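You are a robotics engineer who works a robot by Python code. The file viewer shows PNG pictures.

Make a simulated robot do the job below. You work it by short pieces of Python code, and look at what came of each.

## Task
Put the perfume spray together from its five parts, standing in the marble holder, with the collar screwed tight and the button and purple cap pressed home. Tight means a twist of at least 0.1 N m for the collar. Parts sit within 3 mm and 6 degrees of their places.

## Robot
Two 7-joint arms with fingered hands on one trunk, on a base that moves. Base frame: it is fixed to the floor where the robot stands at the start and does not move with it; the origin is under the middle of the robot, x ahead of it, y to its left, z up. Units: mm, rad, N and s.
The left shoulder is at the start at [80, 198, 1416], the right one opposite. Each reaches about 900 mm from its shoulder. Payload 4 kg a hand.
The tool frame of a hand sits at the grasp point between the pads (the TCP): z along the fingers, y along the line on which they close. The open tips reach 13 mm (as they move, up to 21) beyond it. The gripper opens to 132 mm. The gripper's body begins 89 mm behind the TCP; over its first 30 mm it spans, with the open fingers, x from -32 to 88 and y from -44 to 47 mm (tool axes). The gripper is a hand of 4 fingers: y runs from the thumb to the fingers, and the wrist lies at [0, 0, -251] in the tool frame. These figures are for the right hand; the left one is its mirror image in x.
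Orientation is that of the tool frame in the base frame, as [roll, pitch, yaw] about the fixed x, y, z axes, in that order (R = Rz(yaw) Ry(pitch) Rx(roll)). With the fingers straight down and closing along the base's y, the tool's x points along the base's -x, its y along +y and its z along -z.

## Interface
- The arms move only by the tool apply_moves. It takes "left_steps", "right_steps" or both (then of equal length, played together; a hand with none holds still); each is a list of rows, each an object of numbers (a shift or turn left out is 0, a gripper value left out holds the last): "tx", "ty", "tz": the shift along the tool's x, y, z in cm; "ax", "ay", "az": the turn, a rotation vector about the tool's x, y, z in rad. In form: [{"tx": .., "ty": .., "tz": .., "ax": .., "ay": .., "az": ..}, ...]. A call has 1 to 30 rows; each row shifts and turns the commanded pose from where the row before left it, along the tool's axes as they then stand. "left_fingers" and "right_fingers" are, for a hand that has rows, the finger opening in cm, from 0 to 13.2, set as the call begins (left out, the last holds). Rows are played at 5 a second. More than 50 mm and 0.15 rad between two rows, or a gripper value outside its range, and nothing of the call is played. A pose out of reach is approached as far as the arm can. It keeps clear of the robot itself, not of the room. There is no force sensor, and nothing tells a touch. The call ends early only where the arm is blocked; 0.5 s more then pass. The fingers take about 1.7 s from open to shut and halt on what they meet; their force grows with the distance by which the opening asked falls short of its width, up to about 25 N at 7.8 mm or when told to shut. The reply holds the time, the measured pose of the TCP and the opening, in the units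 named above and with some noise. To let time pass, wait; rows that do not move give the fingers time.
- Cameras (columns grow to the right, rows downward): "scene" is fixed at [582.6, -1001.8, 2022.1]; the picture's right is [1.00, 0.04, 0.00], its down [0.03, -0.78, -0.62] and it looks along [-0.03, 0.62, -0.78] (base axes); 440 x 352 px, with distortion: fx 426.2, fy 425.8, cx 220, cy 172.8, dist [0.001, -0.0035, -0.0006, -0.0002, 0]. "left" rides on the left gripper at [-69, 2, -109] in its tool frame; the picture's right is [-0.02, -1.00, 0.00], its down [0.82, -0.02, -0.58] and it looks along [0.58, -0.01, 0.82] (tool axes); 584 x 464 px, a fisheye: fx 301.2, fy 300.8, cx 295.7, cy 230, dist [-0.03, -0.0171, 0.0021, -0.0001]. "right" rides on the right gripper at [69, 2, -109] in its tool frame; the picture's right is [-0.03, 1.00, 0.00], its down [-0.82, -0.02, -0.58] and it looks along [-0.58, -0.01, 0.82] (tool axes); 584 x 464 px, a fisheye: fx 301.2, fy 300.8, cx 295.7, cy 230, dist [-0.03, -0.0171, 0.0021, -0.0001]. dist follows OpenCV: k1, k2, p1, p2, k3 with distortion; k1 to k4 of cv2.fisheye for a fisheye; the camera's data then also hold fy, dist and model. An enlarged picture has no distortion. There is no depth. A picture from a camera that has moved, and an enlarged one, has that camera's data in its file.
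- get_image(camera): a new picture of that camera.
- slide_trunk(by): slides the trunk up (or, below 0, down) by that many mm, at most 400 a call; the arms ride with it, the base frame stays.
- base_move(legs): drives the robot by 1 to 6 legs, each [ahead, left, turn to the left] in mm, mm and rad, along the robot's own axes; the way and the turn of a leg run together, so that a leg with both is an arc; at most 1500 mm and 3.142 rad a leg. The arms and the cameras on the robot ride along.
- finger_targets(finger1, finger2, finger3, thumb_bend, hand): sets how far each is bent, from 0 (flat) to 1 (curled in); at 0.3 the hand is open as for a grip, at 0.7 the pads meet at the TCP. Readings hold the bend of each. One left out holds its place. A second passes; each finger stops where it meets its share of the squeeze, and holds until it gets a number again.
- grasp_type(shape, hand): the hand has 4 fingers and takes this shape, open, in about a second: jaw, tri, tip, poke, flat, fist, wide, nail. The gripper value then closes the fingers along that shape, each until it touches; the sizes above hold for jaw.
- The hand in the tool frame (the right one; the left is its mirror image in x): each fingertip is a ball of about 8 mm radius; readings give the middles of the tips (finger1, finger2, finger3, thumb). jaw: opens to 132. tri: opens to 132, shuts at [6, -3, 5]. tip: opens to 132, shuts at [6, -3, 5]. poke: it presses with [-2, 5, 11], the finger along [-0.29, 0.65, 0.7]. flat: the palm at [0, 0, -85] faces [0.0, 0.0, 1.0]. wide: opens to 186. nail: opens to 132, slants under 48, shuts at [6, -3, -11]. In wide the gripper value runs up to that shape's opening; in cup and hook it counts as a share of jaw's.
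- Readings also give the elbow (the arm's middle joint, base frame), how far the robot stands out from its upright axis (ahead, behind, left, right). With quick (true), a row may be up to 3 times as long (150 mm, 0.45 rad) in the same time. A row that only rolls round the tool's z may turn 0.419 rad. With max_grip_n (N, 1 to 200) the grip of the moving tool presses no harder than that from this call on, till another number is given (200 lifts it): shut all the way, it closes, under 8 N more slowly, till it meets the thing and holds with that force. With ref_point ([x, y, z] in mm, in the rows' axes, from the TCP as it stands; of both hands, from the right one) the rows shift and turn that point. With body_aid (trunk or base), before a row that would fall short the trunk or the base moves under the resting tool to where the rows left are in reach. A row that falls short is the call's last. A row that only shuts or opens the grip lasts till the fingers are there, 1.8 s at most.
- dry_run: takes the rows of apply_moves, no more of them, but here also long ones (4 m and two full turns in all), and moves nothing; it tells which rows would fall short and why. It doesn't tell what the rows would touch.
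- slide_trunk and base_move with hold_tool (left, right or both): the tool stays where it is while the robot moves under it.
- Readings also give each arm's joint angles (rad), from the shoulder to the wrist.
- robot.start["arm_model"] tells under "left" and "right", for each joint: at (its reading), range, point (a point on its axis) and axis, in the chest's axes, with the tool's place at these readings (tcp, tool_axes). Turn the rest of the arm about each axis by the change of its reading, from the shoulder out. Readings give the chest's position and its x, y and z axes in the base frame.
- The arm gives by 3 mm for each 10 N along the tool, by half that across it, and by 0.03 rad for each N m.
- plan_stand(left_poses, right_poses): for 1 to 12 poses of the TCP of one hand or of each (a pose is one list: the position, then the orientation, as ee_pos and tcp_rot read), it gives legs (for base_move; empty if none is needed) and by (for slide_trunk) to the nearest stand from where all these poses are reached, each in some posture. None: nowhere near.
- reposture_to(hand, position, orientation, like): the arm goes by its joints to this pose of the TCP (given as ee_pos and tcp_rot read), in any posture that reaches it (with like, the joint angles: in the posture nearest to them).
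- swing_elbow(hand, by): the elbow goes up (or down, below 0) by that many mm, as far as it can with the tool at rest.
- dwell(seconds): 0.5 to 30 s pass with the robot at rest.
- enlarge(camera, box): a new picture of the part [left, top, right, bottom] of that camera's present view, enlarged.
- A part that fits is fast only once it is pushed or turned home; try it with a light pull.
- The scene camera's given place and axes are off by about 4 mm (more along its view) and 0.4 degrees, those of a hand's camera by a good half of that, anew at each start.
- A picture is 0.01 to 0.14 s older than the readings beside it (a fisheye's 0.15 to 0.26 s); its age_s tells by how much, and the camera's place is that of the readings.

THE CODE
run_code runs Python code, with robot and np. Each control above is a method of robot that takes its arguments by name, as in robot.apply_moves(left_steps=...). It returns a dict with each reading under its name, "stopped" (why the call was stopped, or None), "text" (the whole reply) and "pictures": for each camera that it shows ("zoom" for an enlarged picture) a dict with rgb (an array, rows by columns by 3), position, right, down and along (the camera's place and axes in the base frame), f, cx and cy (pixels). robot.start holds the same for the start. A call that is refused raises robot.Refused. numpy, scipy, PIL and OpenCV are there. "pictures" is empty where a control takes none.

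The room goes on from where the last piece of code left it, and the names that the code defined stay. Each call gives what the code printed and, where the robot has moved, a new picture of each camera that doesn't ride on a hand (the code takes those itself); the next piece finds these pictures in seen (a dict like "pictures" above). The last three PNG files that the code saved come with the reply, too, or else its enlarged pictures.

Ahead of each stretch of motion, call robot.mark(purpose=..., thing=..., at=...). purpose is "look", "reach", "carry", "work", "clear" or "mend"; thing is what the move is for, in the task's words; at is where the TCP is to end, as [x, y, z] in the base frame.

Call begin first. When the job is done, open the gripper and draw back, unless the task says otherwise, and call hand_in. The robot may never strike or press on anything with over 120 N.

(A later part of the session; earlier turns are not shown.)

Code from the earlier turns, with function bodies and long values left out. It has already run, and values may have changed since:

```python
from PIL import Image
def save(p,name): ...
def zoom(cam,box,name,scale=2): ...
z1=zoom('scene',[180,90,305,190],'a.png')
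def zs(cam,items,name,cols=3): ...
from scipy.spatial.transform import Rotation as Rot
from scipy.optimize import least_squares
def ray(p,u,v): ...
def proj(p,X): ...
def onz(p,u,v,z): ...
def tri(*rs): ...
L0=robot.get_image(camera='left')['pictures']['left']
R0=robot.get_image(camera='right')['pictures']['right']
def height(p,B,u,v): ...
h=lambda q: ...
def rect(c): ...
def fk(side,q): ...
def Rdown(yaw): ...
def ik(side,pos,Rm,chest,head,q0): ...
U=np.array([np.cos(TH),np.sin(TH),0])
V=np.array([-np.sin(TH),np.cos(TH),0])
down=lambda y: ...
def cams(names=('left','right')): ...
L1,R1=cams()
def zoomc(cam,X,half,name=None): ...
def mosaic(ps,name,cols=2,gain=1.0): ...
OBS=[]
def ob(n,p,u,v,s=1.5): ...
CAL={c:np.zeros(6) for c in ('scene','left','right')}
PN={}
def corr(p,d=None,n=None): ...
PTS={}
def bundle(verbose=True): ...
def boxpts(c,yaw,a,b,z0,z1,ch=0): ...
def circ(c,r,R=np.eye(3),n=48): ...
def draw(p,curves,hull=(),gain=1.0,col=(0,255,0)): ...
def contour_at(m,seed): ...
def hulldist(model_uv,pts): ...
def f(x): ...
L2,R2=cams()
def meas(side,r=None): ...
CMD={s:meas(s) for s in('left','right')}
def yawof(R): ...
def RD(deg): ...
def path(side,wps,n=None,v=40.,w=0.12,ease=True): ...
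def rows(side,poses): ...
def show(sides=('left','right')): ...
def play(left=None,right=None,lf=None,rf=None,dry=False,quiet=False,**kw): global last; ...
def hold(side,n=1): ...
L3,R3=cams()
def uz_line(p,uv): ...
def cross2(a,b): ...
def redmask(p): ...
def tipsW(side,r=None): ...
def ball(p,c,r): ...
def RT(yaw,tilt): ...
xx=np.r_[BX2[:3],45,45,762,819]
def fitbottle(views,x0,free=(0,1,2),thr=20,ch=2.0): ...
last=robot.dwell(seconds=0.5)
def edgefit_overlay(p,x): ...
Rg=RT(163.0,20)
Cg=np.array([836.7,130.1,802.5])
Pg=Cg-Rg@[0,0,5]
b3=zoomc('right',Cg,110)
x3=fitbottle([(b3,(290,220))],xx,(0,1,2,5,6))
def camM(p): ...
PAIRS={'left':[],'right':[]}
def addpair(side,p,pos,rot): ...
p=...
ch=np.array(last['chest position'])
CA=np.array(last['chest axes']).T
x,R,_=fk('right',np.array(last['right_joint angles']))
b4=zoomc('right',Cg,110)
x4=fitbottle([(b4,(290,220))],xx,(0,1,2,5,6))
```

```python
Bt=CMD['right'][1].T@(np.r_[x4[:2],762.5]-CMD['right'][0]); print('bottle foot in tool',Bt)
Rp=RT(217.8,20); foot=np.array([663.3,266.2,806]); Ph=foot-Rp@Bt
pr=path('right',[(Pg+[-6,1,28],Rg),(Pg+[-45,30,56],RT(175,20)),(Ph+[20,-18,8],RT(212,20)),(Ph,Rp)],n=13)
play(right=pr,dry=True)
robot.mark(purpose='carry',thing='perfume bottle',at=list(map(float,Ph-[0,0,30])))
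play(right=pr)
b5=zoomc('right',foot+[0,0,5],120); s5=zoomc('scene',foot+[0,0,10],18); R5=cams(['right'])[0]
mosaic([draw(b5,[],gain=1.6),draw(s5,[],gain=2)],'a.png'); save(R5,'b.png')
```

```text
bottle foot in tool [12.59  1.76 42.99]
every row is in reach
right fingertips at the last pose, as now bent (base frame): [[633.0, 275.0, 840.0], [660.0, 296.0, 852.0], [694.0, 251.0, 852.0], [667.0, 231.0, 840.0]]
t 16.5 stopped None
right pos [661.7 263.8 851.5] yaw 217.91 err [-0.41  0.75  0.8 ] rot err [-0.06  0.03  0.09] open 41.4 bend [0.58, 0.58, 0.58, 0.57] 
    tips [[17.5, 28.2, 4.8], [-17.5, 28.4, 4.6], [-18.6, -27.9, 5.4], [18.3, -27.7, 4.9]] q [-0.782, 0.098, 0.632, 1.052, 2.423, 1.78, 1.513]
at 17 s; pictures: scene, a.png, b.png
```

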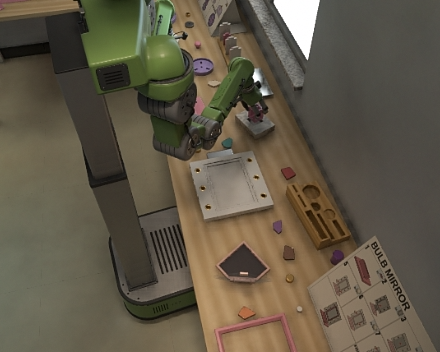

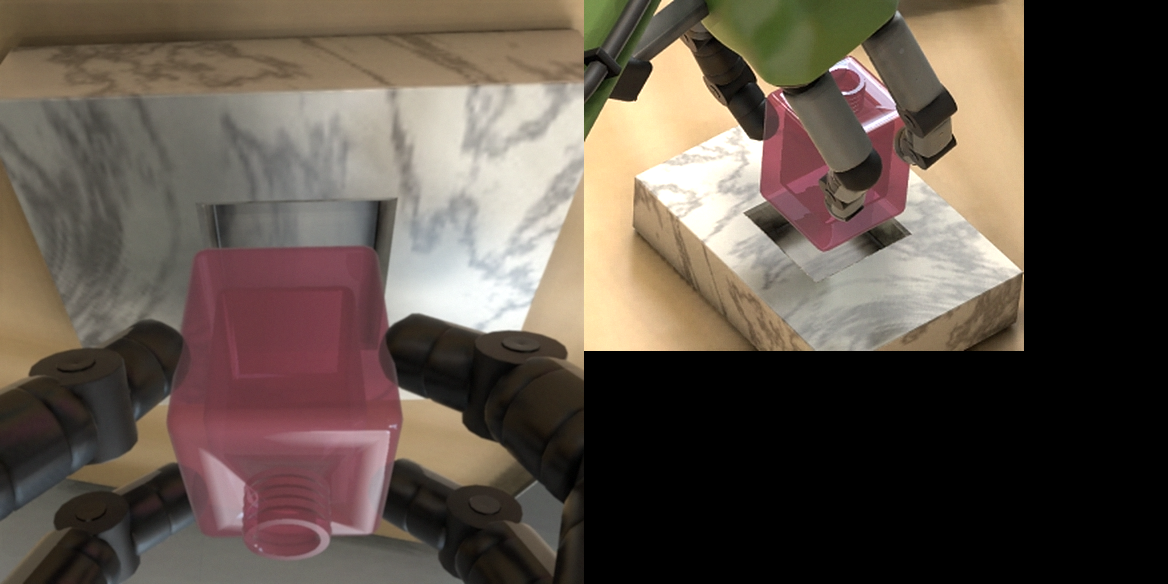

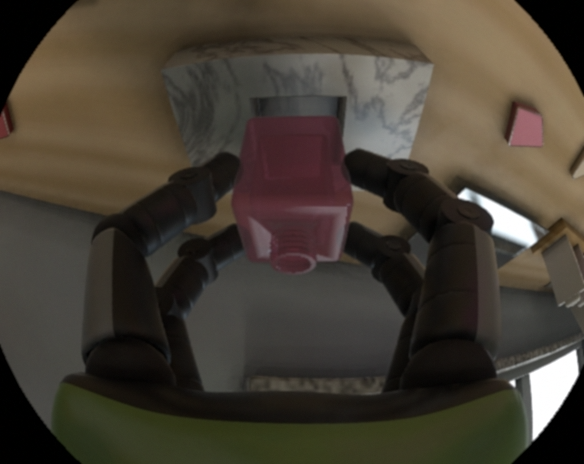

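```python
za=zoomc('right',PTS['hD'],40); zb_=zoomc('right',PTS['hA'],40); zc_=zoomc('right',(PTS['pA']+PTS['pD'])/2,55)
mosaic([draw(z,[circ(PTS[n],0.5) for n in ('hA','hD','pA','pD')],gain=1.8) for z in (za,zc_,zb_)],'a.png',3)
def fitbottle6(views,c0,R0_,size=(45,45,57.5),thr=20,ch=2.0,sig=np.array([5,5,5,.05,.05,.05])):
    cons=[contour_at(redmask(p)>thr,s)[::4] for p,s in views]; M0=boxpts((0,0),0,size[0],size[1],0,size[2],ch)
    def pose(x): return c0+x[:3],Rot.from_rotvec(x[3:]).as_matrix()@R0_
    def f(x):
        c,R=pose(x); M=M0@R.T+c
        return np.concatenate([hulldist(proj(corr(p),M),k)+0.5 for (p,_),k in zip(views,cons)]+[x/sig*0.3])
    s=least_squares(f,np.zeros(6),loss='cauchy',x_scale=sig); c,R=pose(s.x)
    print('foot',c,'rpy',Rot.from_matrix(R).as_euler('xyz',degrees=True),np.median(np.abs(s.fun))); return c,R,M0@R.T+c
Rz=lambda d:Rot.from_euler('z',d,degrees=True).as_matrix()
c5,Rb5,M5=fitbottle6([(b5,(290,330))],foot,Rz(37.3))
c4,Rb4,M4=fitbottle6([(b4,(290,220))],np.r_[x4[:2],762.5],Rz(-17.5))
c3,Rb3,M3=fitbottle6([(b3,(290,220))],np.r_[x4[:2],762.5],Rz(-17.5))
mosaic([draw(b5,[],[M5],1.6),draw(s5,[np.array([PTS[n] for n in ('pA','pB','pC','pD','pA')])],[M5],2)],'b.png')
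```

```text
foot [662.32 265.67 805.5 ] rpy [ 0.23  0.04 37.73] 0.5942508185528368
foot [838.26 131.65 763.27] rpy [  0.23  -0.04 -17.56] 0.44733427827242167
foot [837.81 130.12 759.38] rpy [  0.2   -0.1  -16.88] 0.38993242145227214
at 17 s; pictures: a.png, b.png
```

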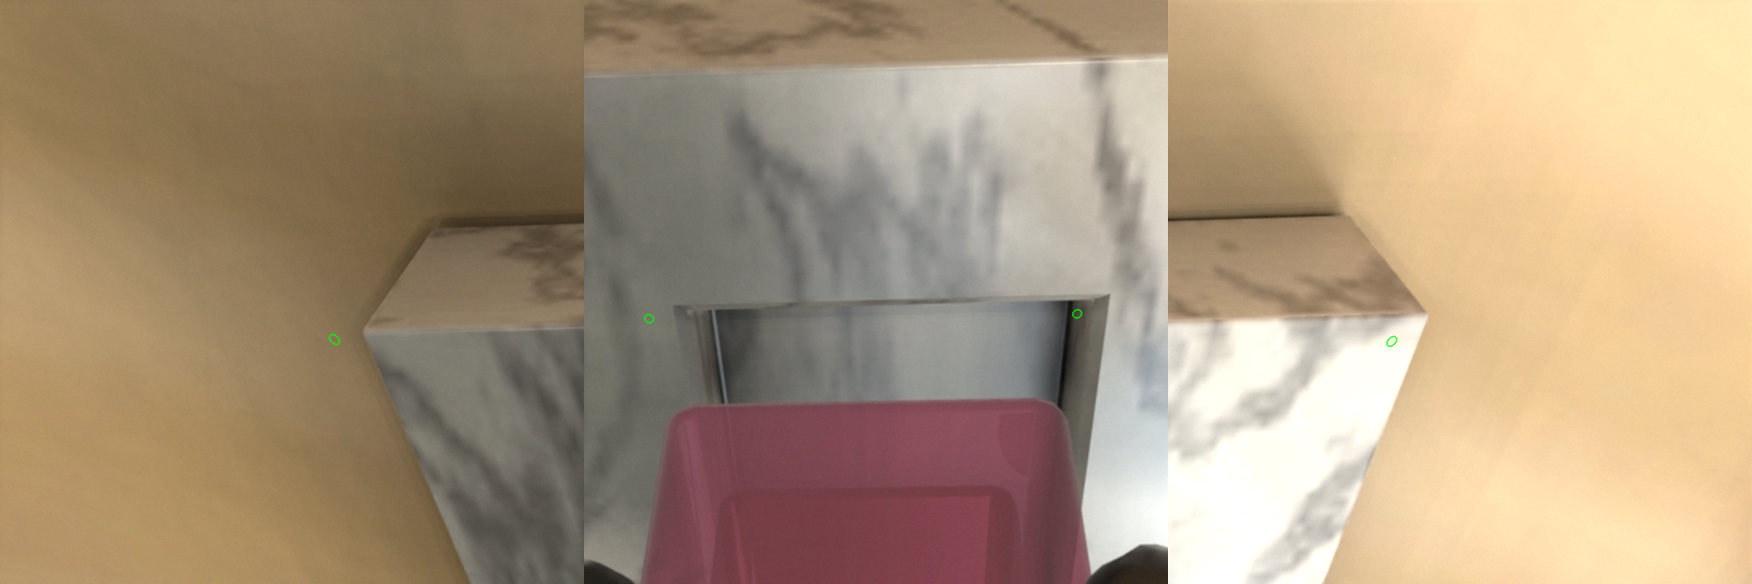

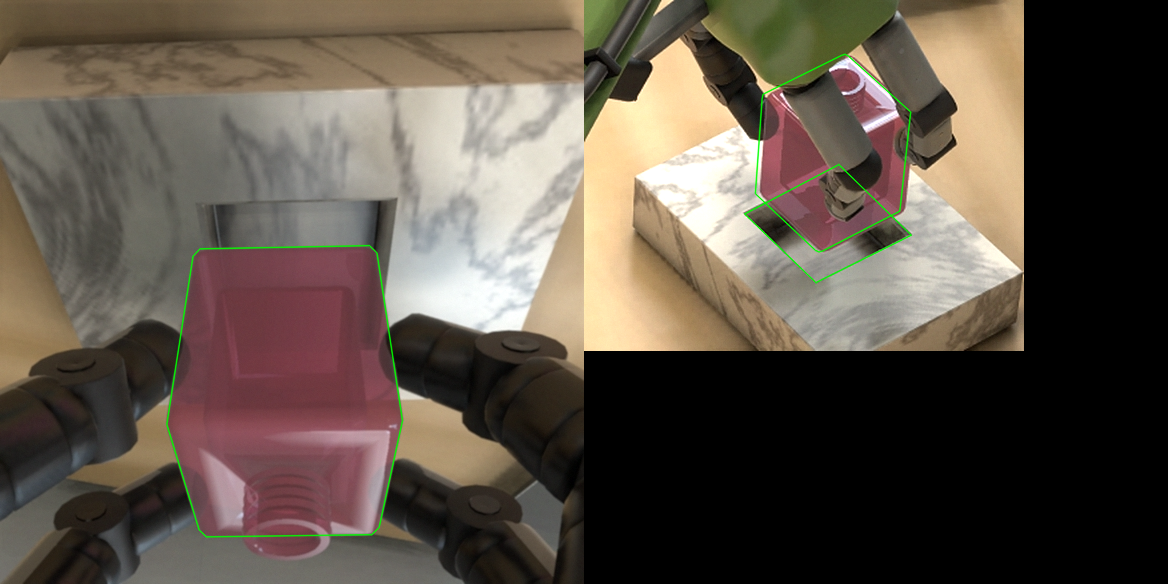

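```python
import inspect
SIGP=[1.5,1.5,1.5,.004,.004,.004]
def bundle(verbose=True):
    names=sorted({o[0] for o in OBS}); st=sorted({o[1]['stamp'] for o in OBS if o[1]['cam']!='scene'},key=str); cs=['scene','left','right']
    x0=np.r_[np.concatenate([CAL[c] for c in cs]),np.zeros(6*len(st)),np.concatenate([PTS[n] if n in PTS else tri(*[ray(o[1],o[2],o[3]) for o in OBS if o[0]==n])[0] for n in names])]
    sig=np.r_[[4,4,6,.005,.005,.005],[1.5,1.5,2,.003,.003,.003]*2,SIGP*len(st)]; k=len(sig)
    def f(x):
        res=[x[:k]/sig]; cache={}
        for n,p,u,v,s in OBS:
            if id(p) not in cache:
                nn=x[18+6*st.index(p['stamp']):][:6] if p['cam']!='scene' else np.zeros(6)
                cache[id(p)]=corr(p,x[6*cs.index(p['cam']):][:6],nn)
            res.append((proj(cache[id(p)],x[k+3*names.index(n):][:3])[0]-[u,v])/s)
        G=lambda n:x[k+3*names.index(n):][:3]
        hs=np.array([G(n) for n in('hA','hB','hC','hD')]); ps=np.array([G(n) for n in('pA','pB','pC','pD')])
        res.append((np.r_[hs[:,2],ps[:,2]]-hs[:,2].mean())/0.15); res.append((hs.mean(0)-ps.mean(0))[:2]/0.2)
        res.append((hs[0]+hs[2]-hs[1]-hs[3])[:2]/0.2); res.append((ps[0]+ps[2]-ps[1]-ps[3])[:2]/0.2)
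        return np.concatenate(res)
    s=least_squares(f,x0,x_scale=np.r_[sig,np.ones(3*len(names))],loss='soft_l1',f_scale=2.)
    for i,c in enumerate(cs): CAL[c]=s.x[6*i:6*i+6]
    for i,t in enumerate(st): PN[t]=s.x[18+6*i:][:6]
    for i,n in enumerate(names): PTS[n]=s.x[k+3*i:][:3]
    if verbose:
        print({n:PTS[n].round(1).tolist() for n in names})
        for t in st: print(t,PN[t][:3],np.degrees(PN[t][3:]))
    for c in cs: print(c,CAL[c][:3],np.degrees(CAL[c][3:]))
    e=s.fun[k:k+2*len(OBS)].reshape(-1,2); print('bad',[(o[0],o[1]['stamp'],ee.round(1)) for o,ee in zip(OBS,e) if np.abs(ee).max()>2.5])
OBS[:]=[o for o in OBS if o[0]!='neck2']
ob('hD',za,364,330,2);ob('hA',zb_,1427-1168,316,2);ob('pD',zc_,675-584,305,2);ob('pA',zc_,1110-584,294,2);ob('hDf',za,437,229,4)
bundle()
rect([PTS[n] for n in ('hA','hB','hC','hD')]);rect([PTS[n] for n in ('pA','pB','pC','pD')])
PC=np.mean([PTS[n] for n in ('pA','pB','pC','pD')],0)
c5,Rb5,M5=fitbottle6([(b5,(290,330))],foot,Rz(37.3)); print('offset to pocket',PC-c5)
im=draw(s5,[np.array([PTS[n] for n in ('pA','pB','pC','pD','pA')])],[M5],2); Image.fromarray(im[30:300,130:360]).resize((920,1080),Image.BICUBIC).save('a.png')
```

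```text
{'button': [793.7, -513.5, 771.4], 'cap': [924.5, -342.2, 801.2], 'cardfoot': [824.6, -440.5, 762.8], 'collar': [436.5, 114.9, 776.0], 'gold': [770.3, -414.9, 774.7], 'hA': [580.6, 290.8, 792.6], 'hB': [659.4, 351.1, 792.6], 'hC': [743.9, 240.2, 792.6], 'hD': [665.1, 180.0, 792.7], 'hDf': [665.5, 180.3, 762.6], 'neck': [743.0, 146.6, 830.6], 'org': [867.4, -309.9, 821.2], 'pA': [627.0, 270.3, 792.6], 'pB': [667.2, 301.2, 792.7], 'pBf': [666.9, 297.3, 777.2], 'pC': [697.4, 260.9, 792.6], 'pD': [657.3, 230.0, 792.7], 'stem': [291.5, 478.2, 849.1]}
('left', 0) [-0.04 -0.14  0.07] [-0.02  0.   -0.  ]
('left', 2.5) [-0.7  -0.42 -0.91] [0.05 0.05 0.01]
('left', 8.2) [ 0.05 -0.01 -0.02] [-0. -0.  0.]
('right', 0) [ 0.22  0.23 -0.56] [0.03 0.1  0.04]
('right', 16.5) [ 1.38 -0.77  1.03] [ 0.05 -0.01 -0.45]
('right', 2.5) [-0.49  0.45  1.19] [0.1  0.09 0.2 ]
('right', 8.2) [ 0.03  0.88 -0.82] [-0.03 -0.09  0.12]
scene [-2.74  0.82 -3.25] [ 0.08 -0.21 -0.11]
left [0.28 0.16 2.3 ] [-0.01 -0.02 -0.02]
right [ 0.33  0.82 -0.1 ] [0.   0.04 0.01]
bad []
 centre [662.27 265.51 792.65] sides [np.float64(99.3), np.float64(139.4), np.float64(99.2), np.float64(139.4)] angles [np.float64(37.4), np.float64(-52.7), np.float64(-142.6), np.float64(127.3)]
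 centre [662.22 265.63 792.66] sides [np.float64(50.7), np.float64(50.4), np.float64(50.6), np.float64(50.5)] angles [np.float64(37.6), np.float64(-53.1), np.float64(-142.4), np.float64(127.0)]
foot [664.7  263.07 805.69] rpy [ 0.25 -0.07 37.23] 0.5943152050269873
offset to pocket [ -2.48   2.56 -13.03]
at 17 s; pictures: a.png
```

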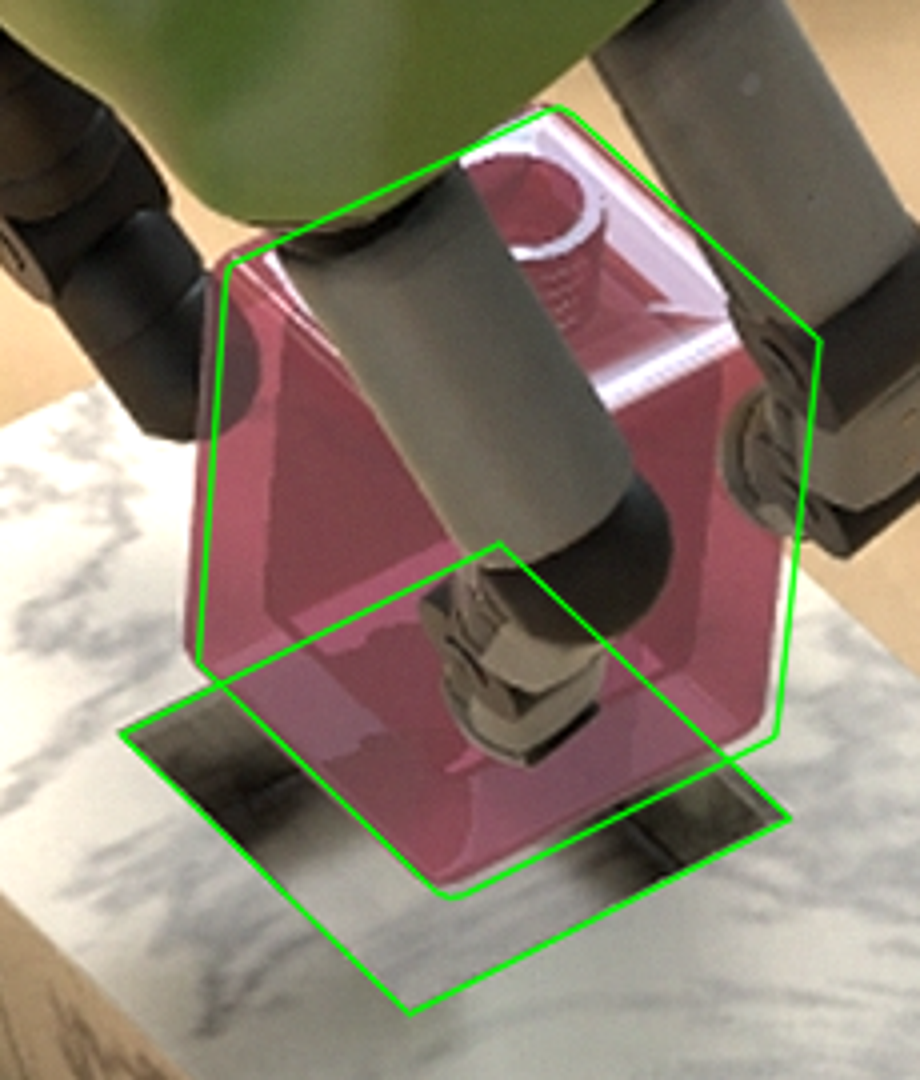

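```python
P1=CMD['right'][0]+[-1.6,1.8,-9]
play(right=path('right',[(P1,Rp)],n=2)+[(P1,Rp)]*2)
za=zoomc('right',PTS['hD'],40); zb_=zoomc('right',PTS['hA'],40); zc_=zoomc('right',(PTS['pA']+PTS['pD'])/2,55)
b6=zoomc('right',foot+[0,0,-4],120); s6=zoomc('scene',foot+[0,0,5],16)
mosaic([draw(z,[circ(PTS[n],0.5) for n in ('hA','hD','pA','pD')],gain=1.8) for z in (za,zc_,zb_)],'a.png',3)
c6,Rb6,M6=fitbottle6([(b6,(290,330))],foot-[0,0,9],Rz(37.3))
im=draw(s6,[np.array([PTS[n] for n in ('pA','pB','pC','pD','pA')])],[M6],2); Image.fromarray(im[40:310,120:350]).resize((920,1080),Image.BICUBIC).save('b.png')
```

```text
t 17.6 stopped None
right pos [660.7 266.5 842.1] yaw 217.91 err [0.19 1.65 0.4 ] rot err [0.03 0.1  0.14] open 41.4 bend [0.58, 0.58, 0.58, 0.57] 
    tips [[17.5, 28.2, 4.8], [-17.5, 28.4, 4.6], [-18.6, -27.9, 5.4], [18.3, -27.7, 4.9]] q [-0.785, 0.112, 0.606, 1.038, 2.438, 1.745, 1.538]
foot [661.65 265.88 796.72] rpy [ 0.4  -0.15 37.88] 0.5006182980165157
at 18 s; pictures: scene, a.png, b.png
```

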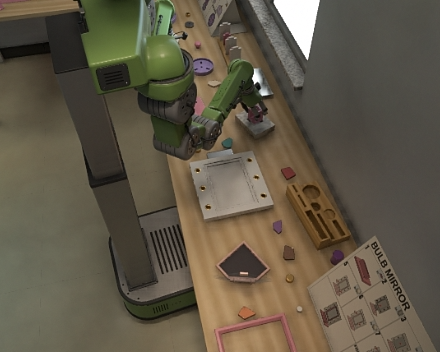

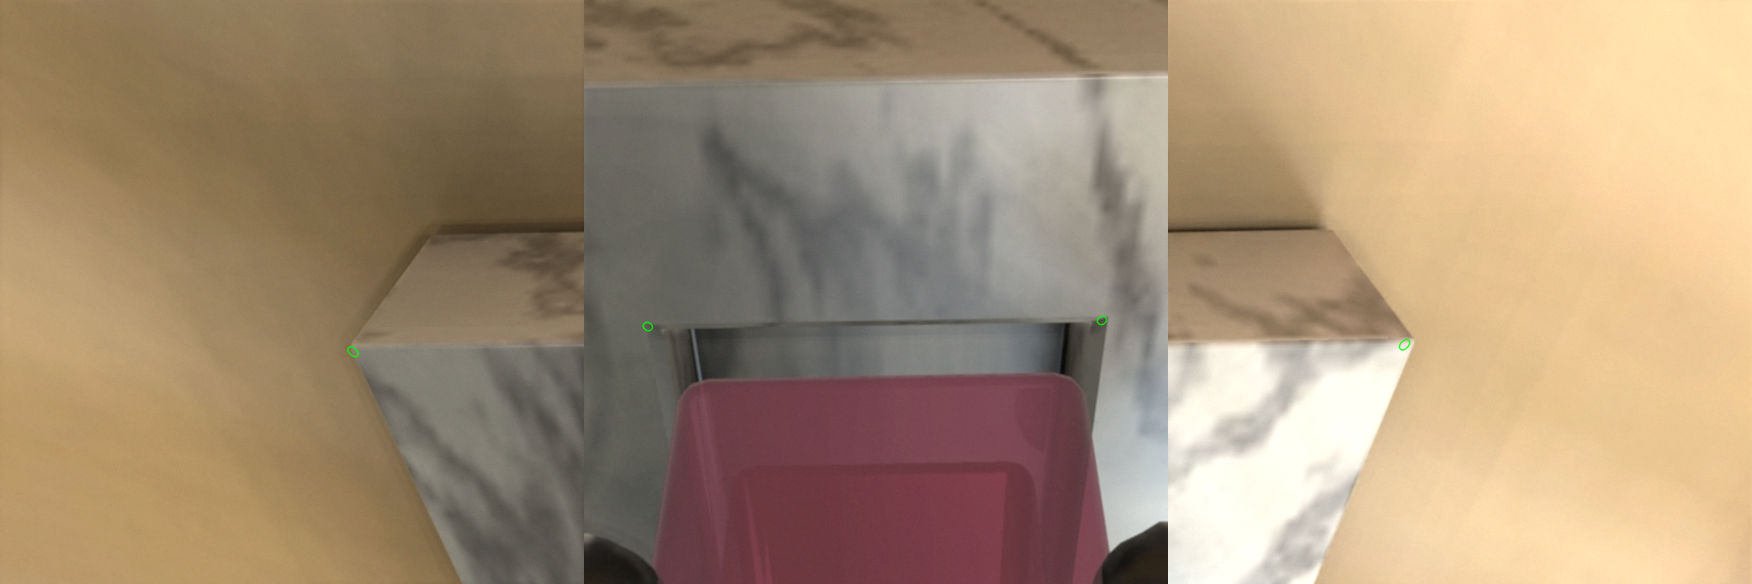

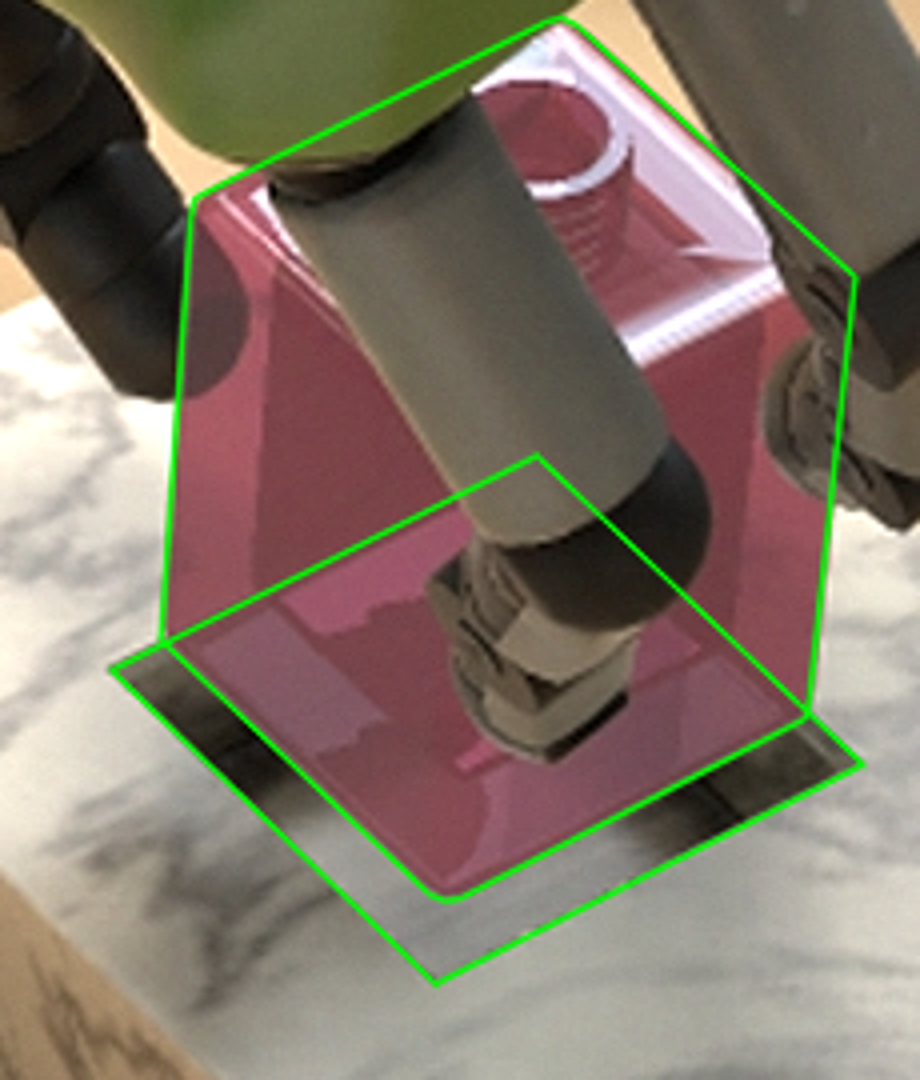

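```python
OBS[:]=[o for o in OBS if o[1]['stamp']!=('right',16.5)]
ob('hD',za,355,346,2);ob('hA',zb_,1414-1168,340,2);ob('pD',zc_,648-584,326,2.5);ob('pA',zc_,1108-584,318,2);ob('hDf',za,432,234,4)
Rp2=RT(217.4,20); P2_=CMD['right'][0]+[0.3,-0.1,-22.5]
play(right=path('right',[(P2_+[0,0,19],Rp2),(P2_,Rp2)],n=6)+[(P2_,Rp2)]*2)
b7=zoomc('right',foot+[0,0,-15],120); s7=zoomc('scene',foot+[0,0,0],16)
print('cam moved',b7['position']-b6['position'])
M7=M6+[0.3,-0.1,-22.5]
mosaic([draw(b7,[circ(PTS[n],0.5) for n in ('pA','pD')],[M7],1.6),draw(s7,[np.array([PTS[n] for n in ('pA','pB','pC','pD','pA')])],[M7],2)],'a.png')
```

```text
t 19.2 stopped None
right pos [660.7 263.9 819.9] yaw 217.62 err [-0.11 -0.85  0.7 ] rot err [-0.2   0.21  0.21] open 41.4 bend [0.58, 0.58, 0.58, 0.57] 
    tips [[17.5, 28.2, 4.8], [-17.5, 28.4, 4.6], [-18.6, -27.9, 5.4], [18.3, -27.7, 4.9]] q [-0.785, 0.129, 0.557, 1.016, 2.464, 1.676, 1.585]
cam moved [  1.1   1.3 -21.7]
at 19 s; pictures: scene, a.png
```

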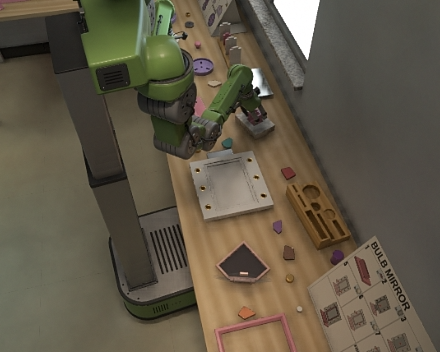

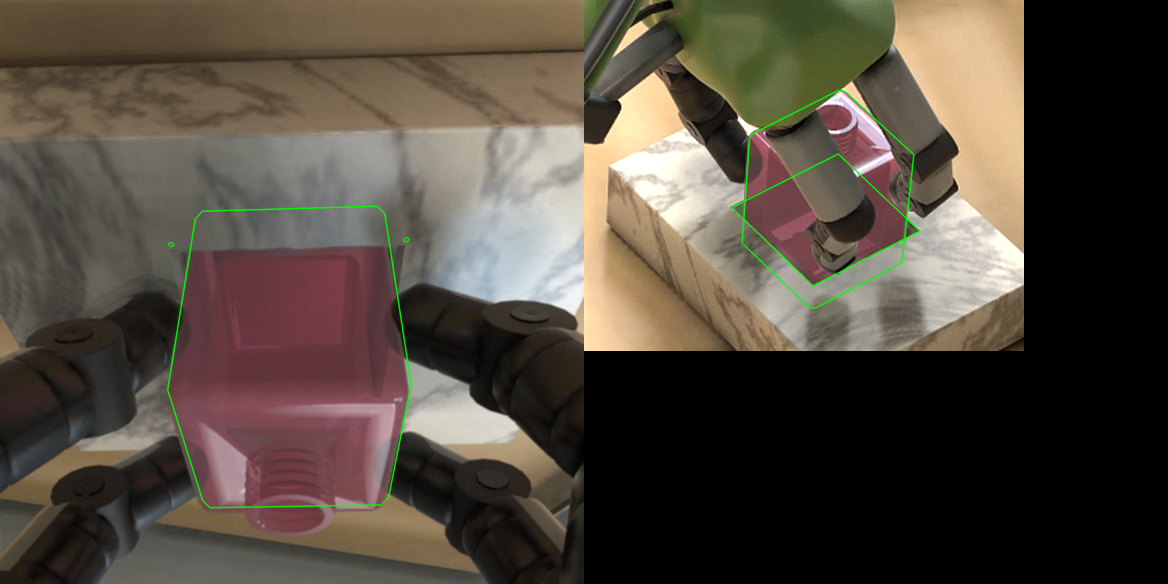

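```python
robot.mark(purpose='clear',thing='perfume bottle',at=[648,256,870])
play(right=hold('right',3),rf=60)
b8=zoomc('right',foot+[0,0,-15],120); n8=zoomc('right',[662.2,265.6,843],40); s8=zoomc('scene',foot+[0,0,20],14)
bundle(False); PC=np.mean([PTS[n] for n in ('pA','pB','pC','pD')],0); print(PC)
M8=boxpts(PC[:2],np.radians(37.3),45,45,775,832.5,2)
mosaic([draw(b8,[circ(PTS[n],0.5) for n in ('pA','pD')],[M8],1.6),draw(n8,[circ([PC[0],PC[1],843.5],8.5)],gain=1.8),draw(s8,[circ([PC[0],PC[1],843.5],8.5)],[M8],2)],'a.png',3)
q=corr(z1); C=PTS['collar']
for n,a,zz in (('frame corner',(66,510),785),('frame corner2',(510,427),785),('tongue',(187,443),780),('tongue2',(368,412),780),('pink base',(18,345),772),('pink base2',(255,283),772)):
    d=onz(q,*h(a),zz)-C; print(n,d,'u,v',(d@U).round(),(d@V).round())
print(height(q,onz(q,*h((80,640)),762),*h((66,510))) if False else '')
```

```text
t 20.8 stopped None
right pos [660.8 264.7 818.2] yaw 217.45 err [-0.01 -0.05 -1.  ] rot err [-0.24  0.18  0.02] open 60.0 bend [0.52, 0.52, 0.52, 0.51] 
    tips [[17.3, 36.7, 4.5], [-18.2, 38.0, 5.2], [-18.2, -37.7, 5.2], [17.6, -38.1, 5.3]] q [-0.787, 0.129, 0.553, 1.016, 2.466, 1.67, 1.59]
scene [-2.93  0.83 -2.59] [ 0.1  -0.2  -0.09]
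left [0.4  0.14 2.05] [-0.01 -0.02  0.  ]
right [ 0.47  0.83 -0.09] [ 0.01  0.08 -0.01]
bad [('cap', ('right', 0), array([-2.5, -0.4]))]
[662.37 265.39 793.42]
frame corner [-24.42 -83.09   8.39] u,v -46.0 -74.0
frame corner2 [215.83 -12.13   8.39] u,v 205.0 -69.0
tongue [ 37.42 -27.55   3.39] u,v 29.0 -37.0
tongue2 [136.9   -0.01   3.39] u,v 132.0 -37.0
pink base [-64.99  49.74  -4.61] u,v -49.0 65.0
pink base2 [ 68.13 105.25  -4.61] u,v 94.0 83.0
at 21 s; pictures: scene, a.png
```

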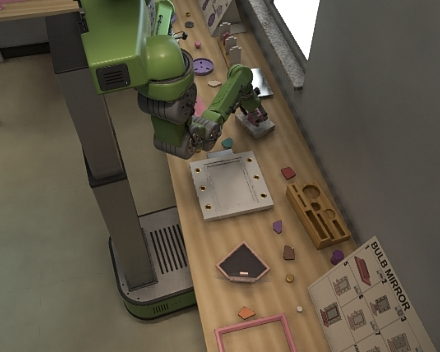

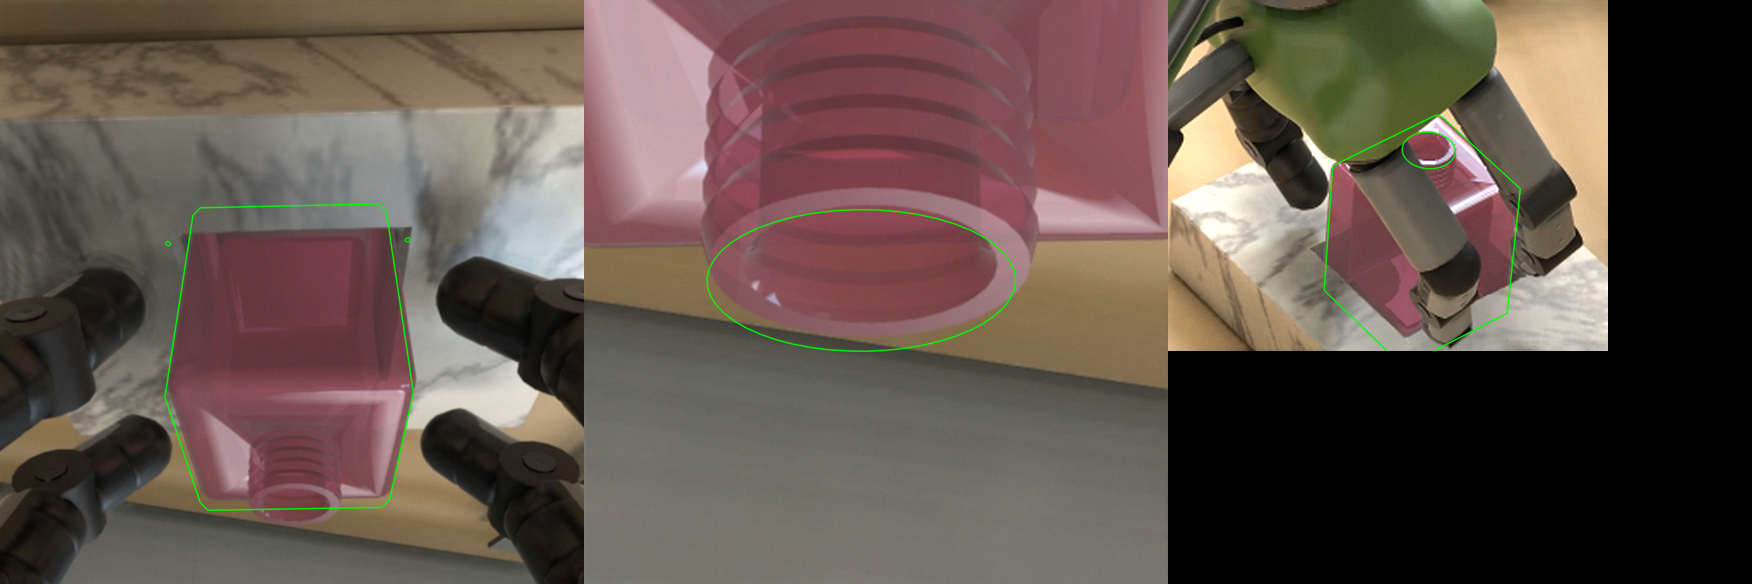

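```python
p0,R0_=CMD['right']; C=PTS['collar'].copy(); print(C,PTS['stem'])
pr=path('right',[(p0-R0_@[0,0,45],R0_),(np.array([570,200,880]),RT(240,10)),(np.array([C[0],C[1],835]),RD(297))],n=16)
Rl=RD(202); st_=PTS['stem']; Pl=np.r_[st_[:2],837.3]-Rl@[-18,0,5]
pl=path('left',[(Pl+[0,0,18],Rl),(Pl,Rl)],n=8)
play(left=pl,right=pr,dry=True)
robot.mark(purpose='reach',thing='pump (left hand) and collar (right hand)',at=list(map(float,Pl)))
play(left=pl,right=pr+[pr[-1]]*2)
l9=zoomc('left',np.r_[st_[:2],835],60); r9=zoomc('right',C,40); R9=cams(['right'])[0]; L9=cams(['left'])[0]
mosaic([draw(l9,[circ(np.r_[st_[:2],z],r) for z,r in ((849,2),(841.7,6.2),(829.5,9))],gain=1.3),draw(r9,[circ(C,13.2)])],'a.png'); mosaic([L9,R9],'b.png')
```

```text
[436.69 114.95 776.61] [291.89 478.25 849.71]
every row is in reach
left fingertips at the last pose, as now bent (base frame): [[283.0, 501.0, 838.0], [249.0, 487.0, 838.0], [268.0, 443.0, 838.0], [301.0, 456.0, 838.0]]
right fingertips at the last pose, as now bent (base frame): [[412.0, 81.0, 830.0], [395.0, 113.0, 830.0], [462.0, 147.0, 830.0], [479.0, 115.0, 830.0]]
t 25.2 stopped None
left pos [275.6 470.  843.2] yaw 202.04 err [ 0.4  -1.51  0.9 ] rot err [-0.05  0.04  0.04] open 32.3 bend [0.6, 0.6, 0.6, 0.6] 
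    tips [[-18.4, 23.6, 4.6], [18.5, 24.5, 4.8], [18.0, -23.8, 5.4], [-17.9, -24.0, 4.6]] q [1.15, -0.466, 0.834, 1.522, 0.925, -2.421, 1.346]
right pos [435.7 114.  834.7] yaw 296.86 err [-0.99 -0.95 -0.3 ] rot err [-0.12  0.23 -0.14] open 60.0 bend [0.52, 0.52, 0.52, 0.51] 
    tips [[18.1, 38.2, 5.5], [-18.2, 38.0, 5.2], [-18.2, -37.7, 5.2], [17.6, -38.1, 5.3]] q [-1.112, -0.557, 1.063, 1.285, 2.337, 2.25, 0.222]
at 25 s; pictures: scene, a.png, b.png
```

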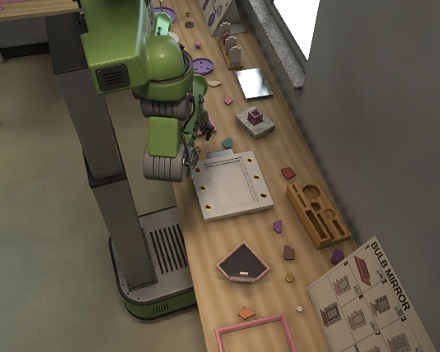

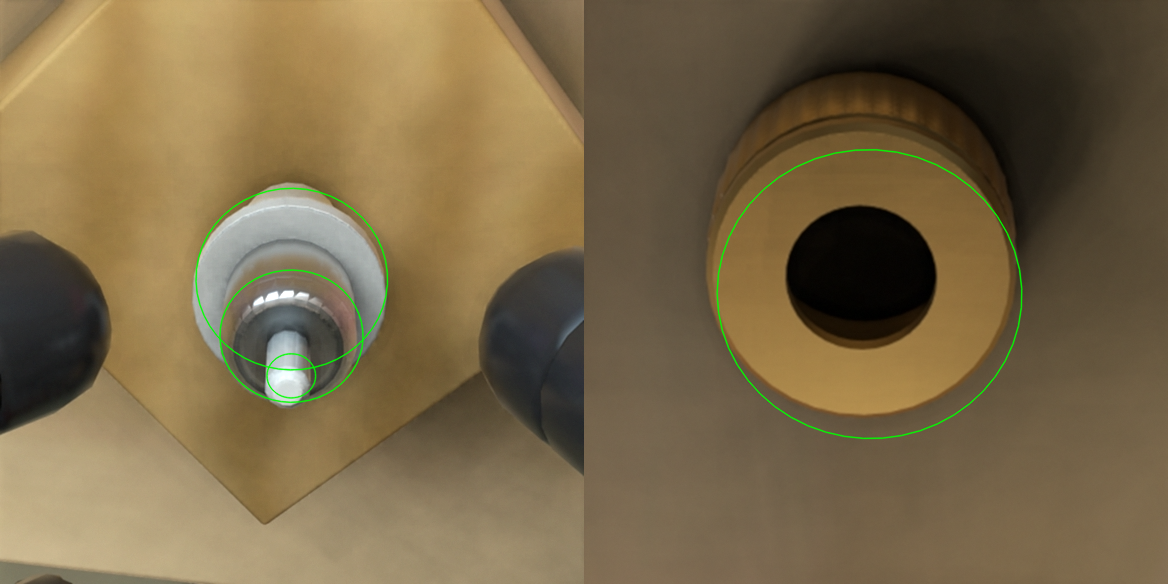

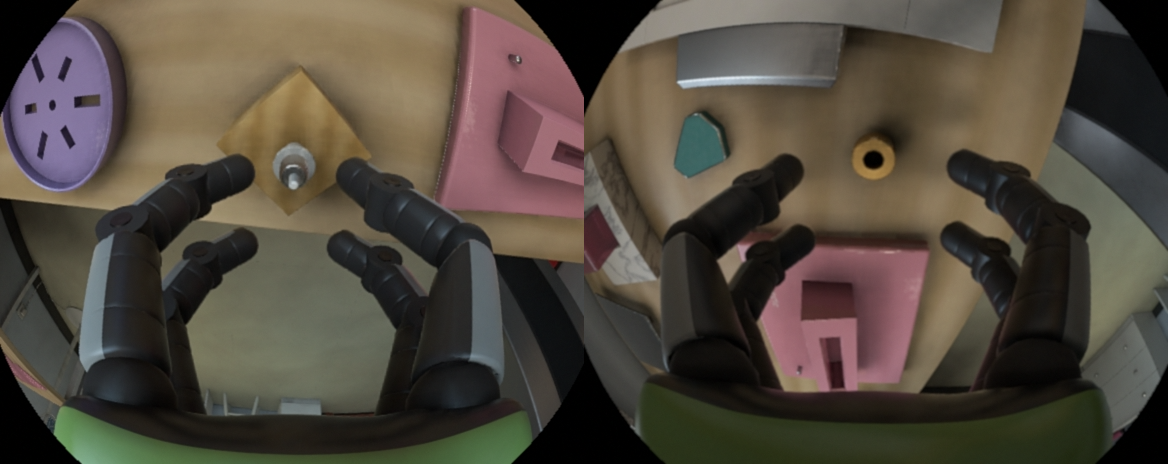

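```python
s9=zoomc('scene',[662.3,265.5,820],14); ob('collar',r9,861-584,274,2); ob('stem',l9,288,385,2)
Pl2=Pl+Rl@[0,0.5,0]
play(left=[(Pl2,Rl)]*1,lf=3,max_grip_n=12)
l10=zoomc('left',np.r_[st_[:2],835],60); L10=cams(['left'])[0]
mosaic([draw(l10,[circ(np.r_[st_[:2],z],r) for z,r in ((849,2),(841.7,6.2),(829.5,9))],gain=1.3),L10],'a.png')
Image.fromarray(draw(s9,[circ([PC[0],PC[1],843.5],9)],[M8],2)).resize((1100,878),Image.BICUBIC).save('b.png')
```

```text
t 26.9 stopped None
left pos [274.7 471.5 841.5] yaw 202.04 err [-0.31 -0.47 -0.8 ] rot err [-0.05  0.04  0.04] open 9.4 bend [0.69, 0.72, 0.72, 0.67] 
    tips [[-17.8, 11.0, 4.3], [17.9, 5.9, 2.2], [17.4, -6.8, 1.9], [-17.5, -11.4, 4.0]] q [1.148, -0.464, 0.831, 1.522, 0.922, -2.416, 1.344]
at 27 s; pictures: scene, a.png, b.png
```

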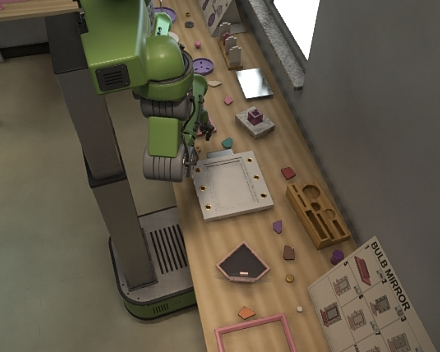

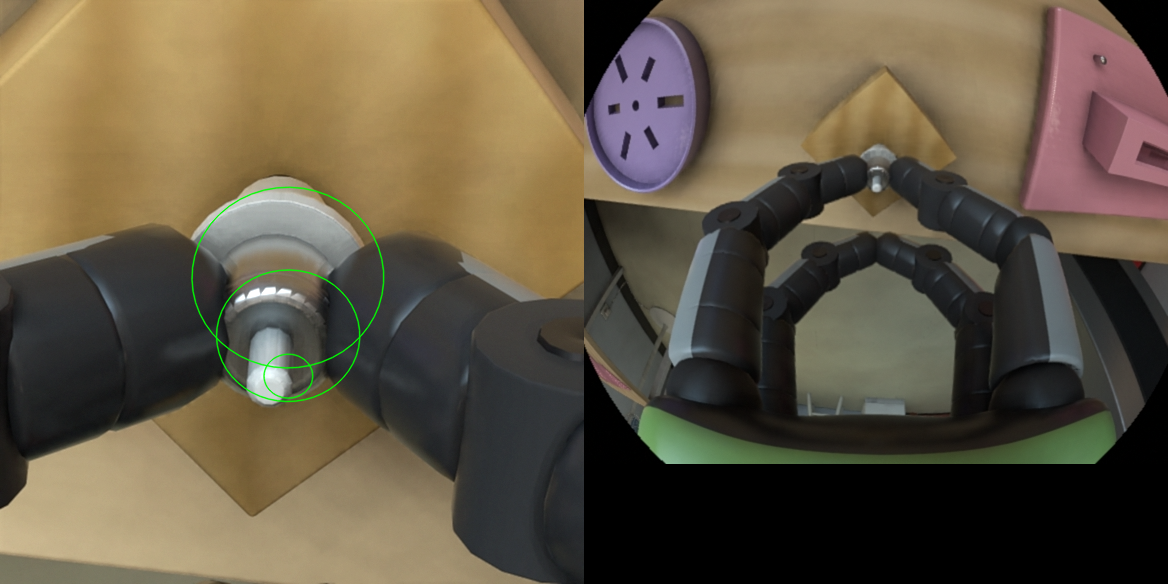

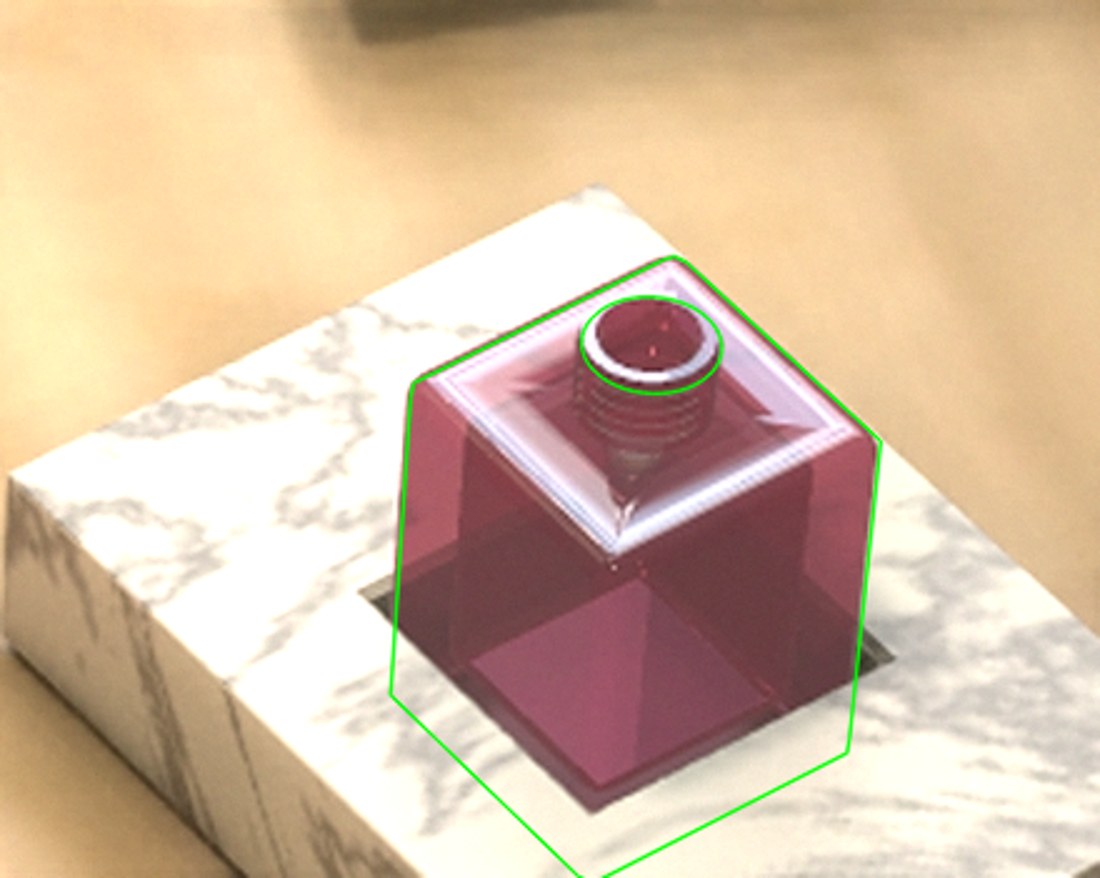

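```python
pl=path('left',[(Pl2+[0,0,62],Rl)],n=7)
Ph=np.r_[PC[:2],937]-Rl@[-18,0,5]
play(left=pl+[(Pl2+[60,-35,85],Rl),(Ph,Rl)],dry=True)
robot.mark(purpose='carry',thing='pump',at=list(map(float,np.r_[Ph[:2],858])))
play(left=pl)
l11=zoomc('left',np.r_[st_[:2],850],60); mosaic([l11,cams(['left'])[0]],'a.png',gain=1.2)
```

```text
left hand would fall short: row 9 (row 9: the arm would meet the robot's body; short by 346.0 mm and 0.0 rad; the last pose is in reach with the trunk moved by 100.0 mm; with body_aid the robot looks for a place from which the rows are in reach)
left fingertips at the last pose, as now bent (base frame): [[658.0, 276.0, 938.0], [627.0, 258.0, 940.0], [631.0, 247.0, 940.0], [667.0, 256.0, 938.0]]
t 28.8 stopped None
left pos [275.6 473.  906.4] yaw 202.04 err [0.59 1.03 2.1 ] rot err [-0.05  0.04  0.04] open 8.4 bend [0.69, 0.72, 0.72, 0.67] 
    tips [[-17.8, 11.0, 4.3], [17.6, 5.6, 3.5], [18.4, -4.5, 2.9], [-17.5, -11.4, 4.0]] q [1.148, -0.572, 1.126, 1.435, 1.089, -2.628, 1.511]
at 29 s; pictures: scene, a.png
```

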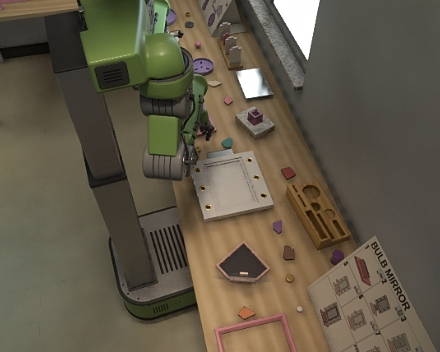

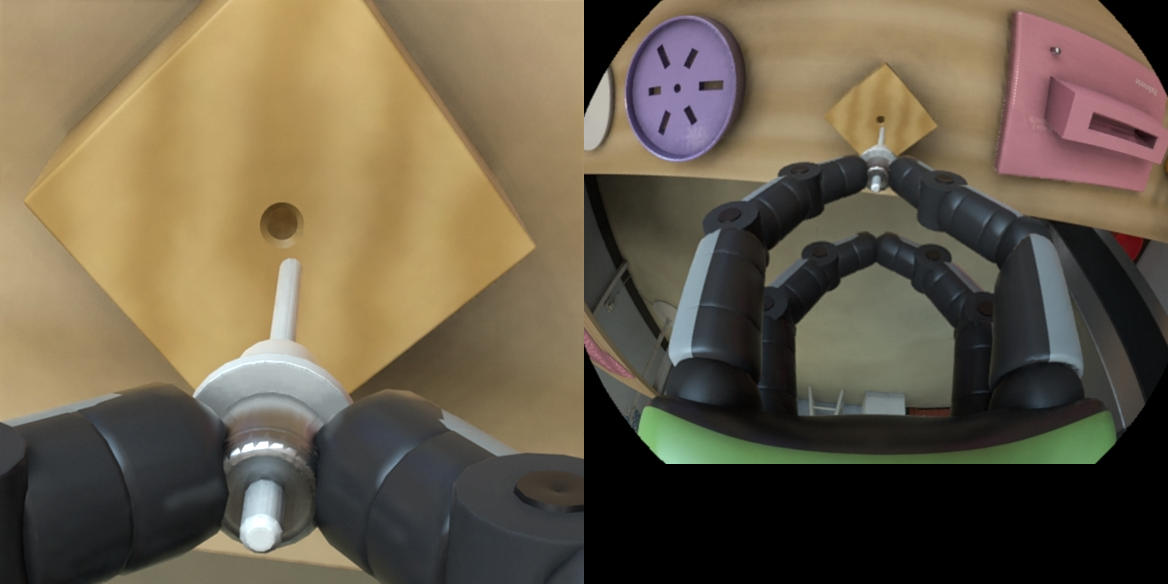

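```python
ob('hole',l11,281,224,2) if False else None
Cc=onz(corr(r9),861-584,274,776.6); print(Cc)
Rc=RD(297)
def camtool(side,p):
    "tool pose as the camera's given place implies"
    m=np.mean(PAIRS[side],0); R=camM(p)@Rot.from_rotvec(m[3:]).as_matrix().T
    return p['position']-R@np.array([69 if side=='right' else -69,2,-109.]),R
print(camtool('right',r9)[0],CMD['right'][0])
Pc=np.r_[Cc[:2],779]+np.r_[(CMD['right'][0]-camtool('right',r9)[0])[:2],0]*0.5
robot.mark(purpose='reach',thing='collar',at=list(map(float,Pc)))
play(right=path('right',[(Pc,Rc)],n=6)+[(Pc,Rc)]*2,rf=24)
r12=zoomc('right',Cc-[0,0,3],75); print(camtool('right',r12)[0])
def tipsC(side,p):
    c,R=camtool(side,p); return c+np.array(last[side+'_fingertips'])@R.T
mosaic([draw(r12,[circ(Cc,13.0),circ(Cc-[0,0,14],13.6)]+[ball(r12,t,8) for t in tipsC('right',r12)],gain=1.8),draw(zoomc('scene',Cc,16),[circ(Cc,13.0)],gain=2)],'a.png')
```

```text
[438.31 113.13 776.6 ]
[435.66 113.16 834.86] [436.69 114.95 835.  ]
t 30.6 stopped None
right pos [439.  113.8 778.4] yaw 296.86 err [ 0.17 -0.23 -0.6 ] rot err [-0.12  0.23 -0.14] open 22.0 bend [0.63, 0.63, 0.63, 0.64] 
    tips [[17.1, 19.7, 6.0], [-18.2, 18.7, 6.3], [-17.9, -19.8, 5.4], [17.5, -19.6, 5.9]] q [-1.103, -0.463, 0.86, 1.265, 2.457, 2.047, 0.333]
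[439.33 112.65 777.93]
at 31 s; pictures: scene, a.png
```

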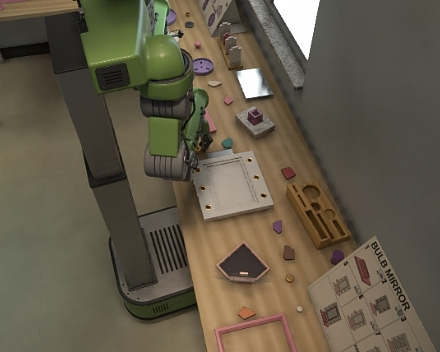

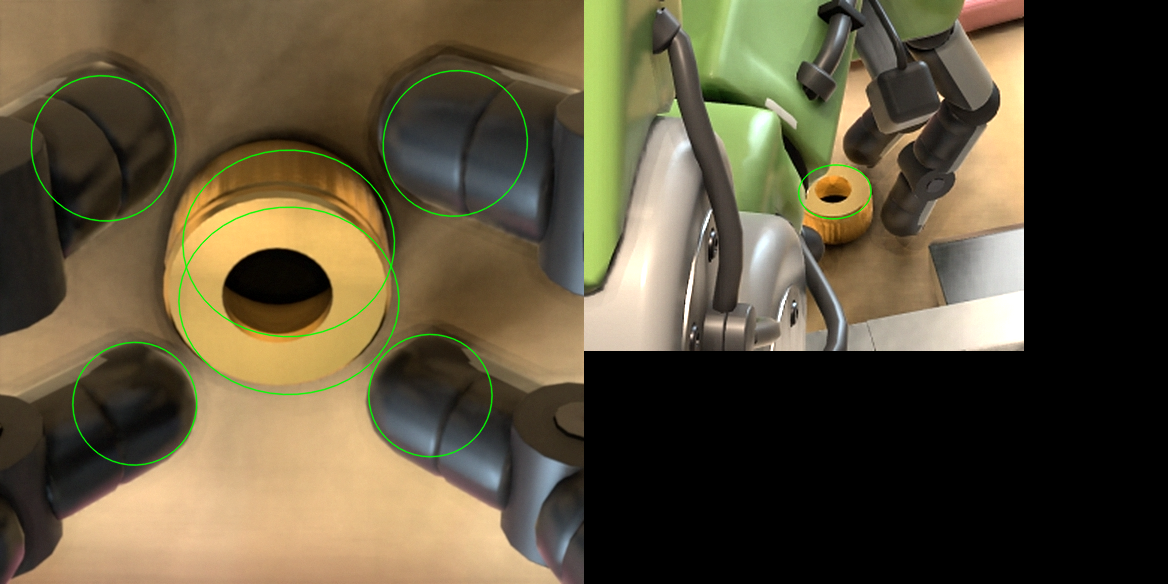

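```python
play(right=hold('right',1),rf=0,max_grip_n=20)
r13=zoomc('right',Cc-[0,0,3],75)
mosaic([draw(r13,[ball(r13,t,8) for t in tipsC('right',r13)],gain=1.8),draw(zoomc('scene',Cc,12),[],gain=2)],'a.png')
```

```text
t 31.9 stopped None
right pos [439.  113.8 778.5] yaw 296.86 err [ 0.17 -0.23 -0.5 ] rot err [-0.07  0.13 -0.14] open 0.1 bend [0.7, 0.71, 0.7, 0.7] 
    tips [[19.0, 5.9, 4.8], [-17.7, 5.4, 5.0], [-18.2, -6.6, 5.2], [20.0, -4.9, 6.1]] q [-1.103, -0.463, 0.86, 1.265, 2.457, 2.047, 0.333]
at 32 s; pictures: scene, a.png
```

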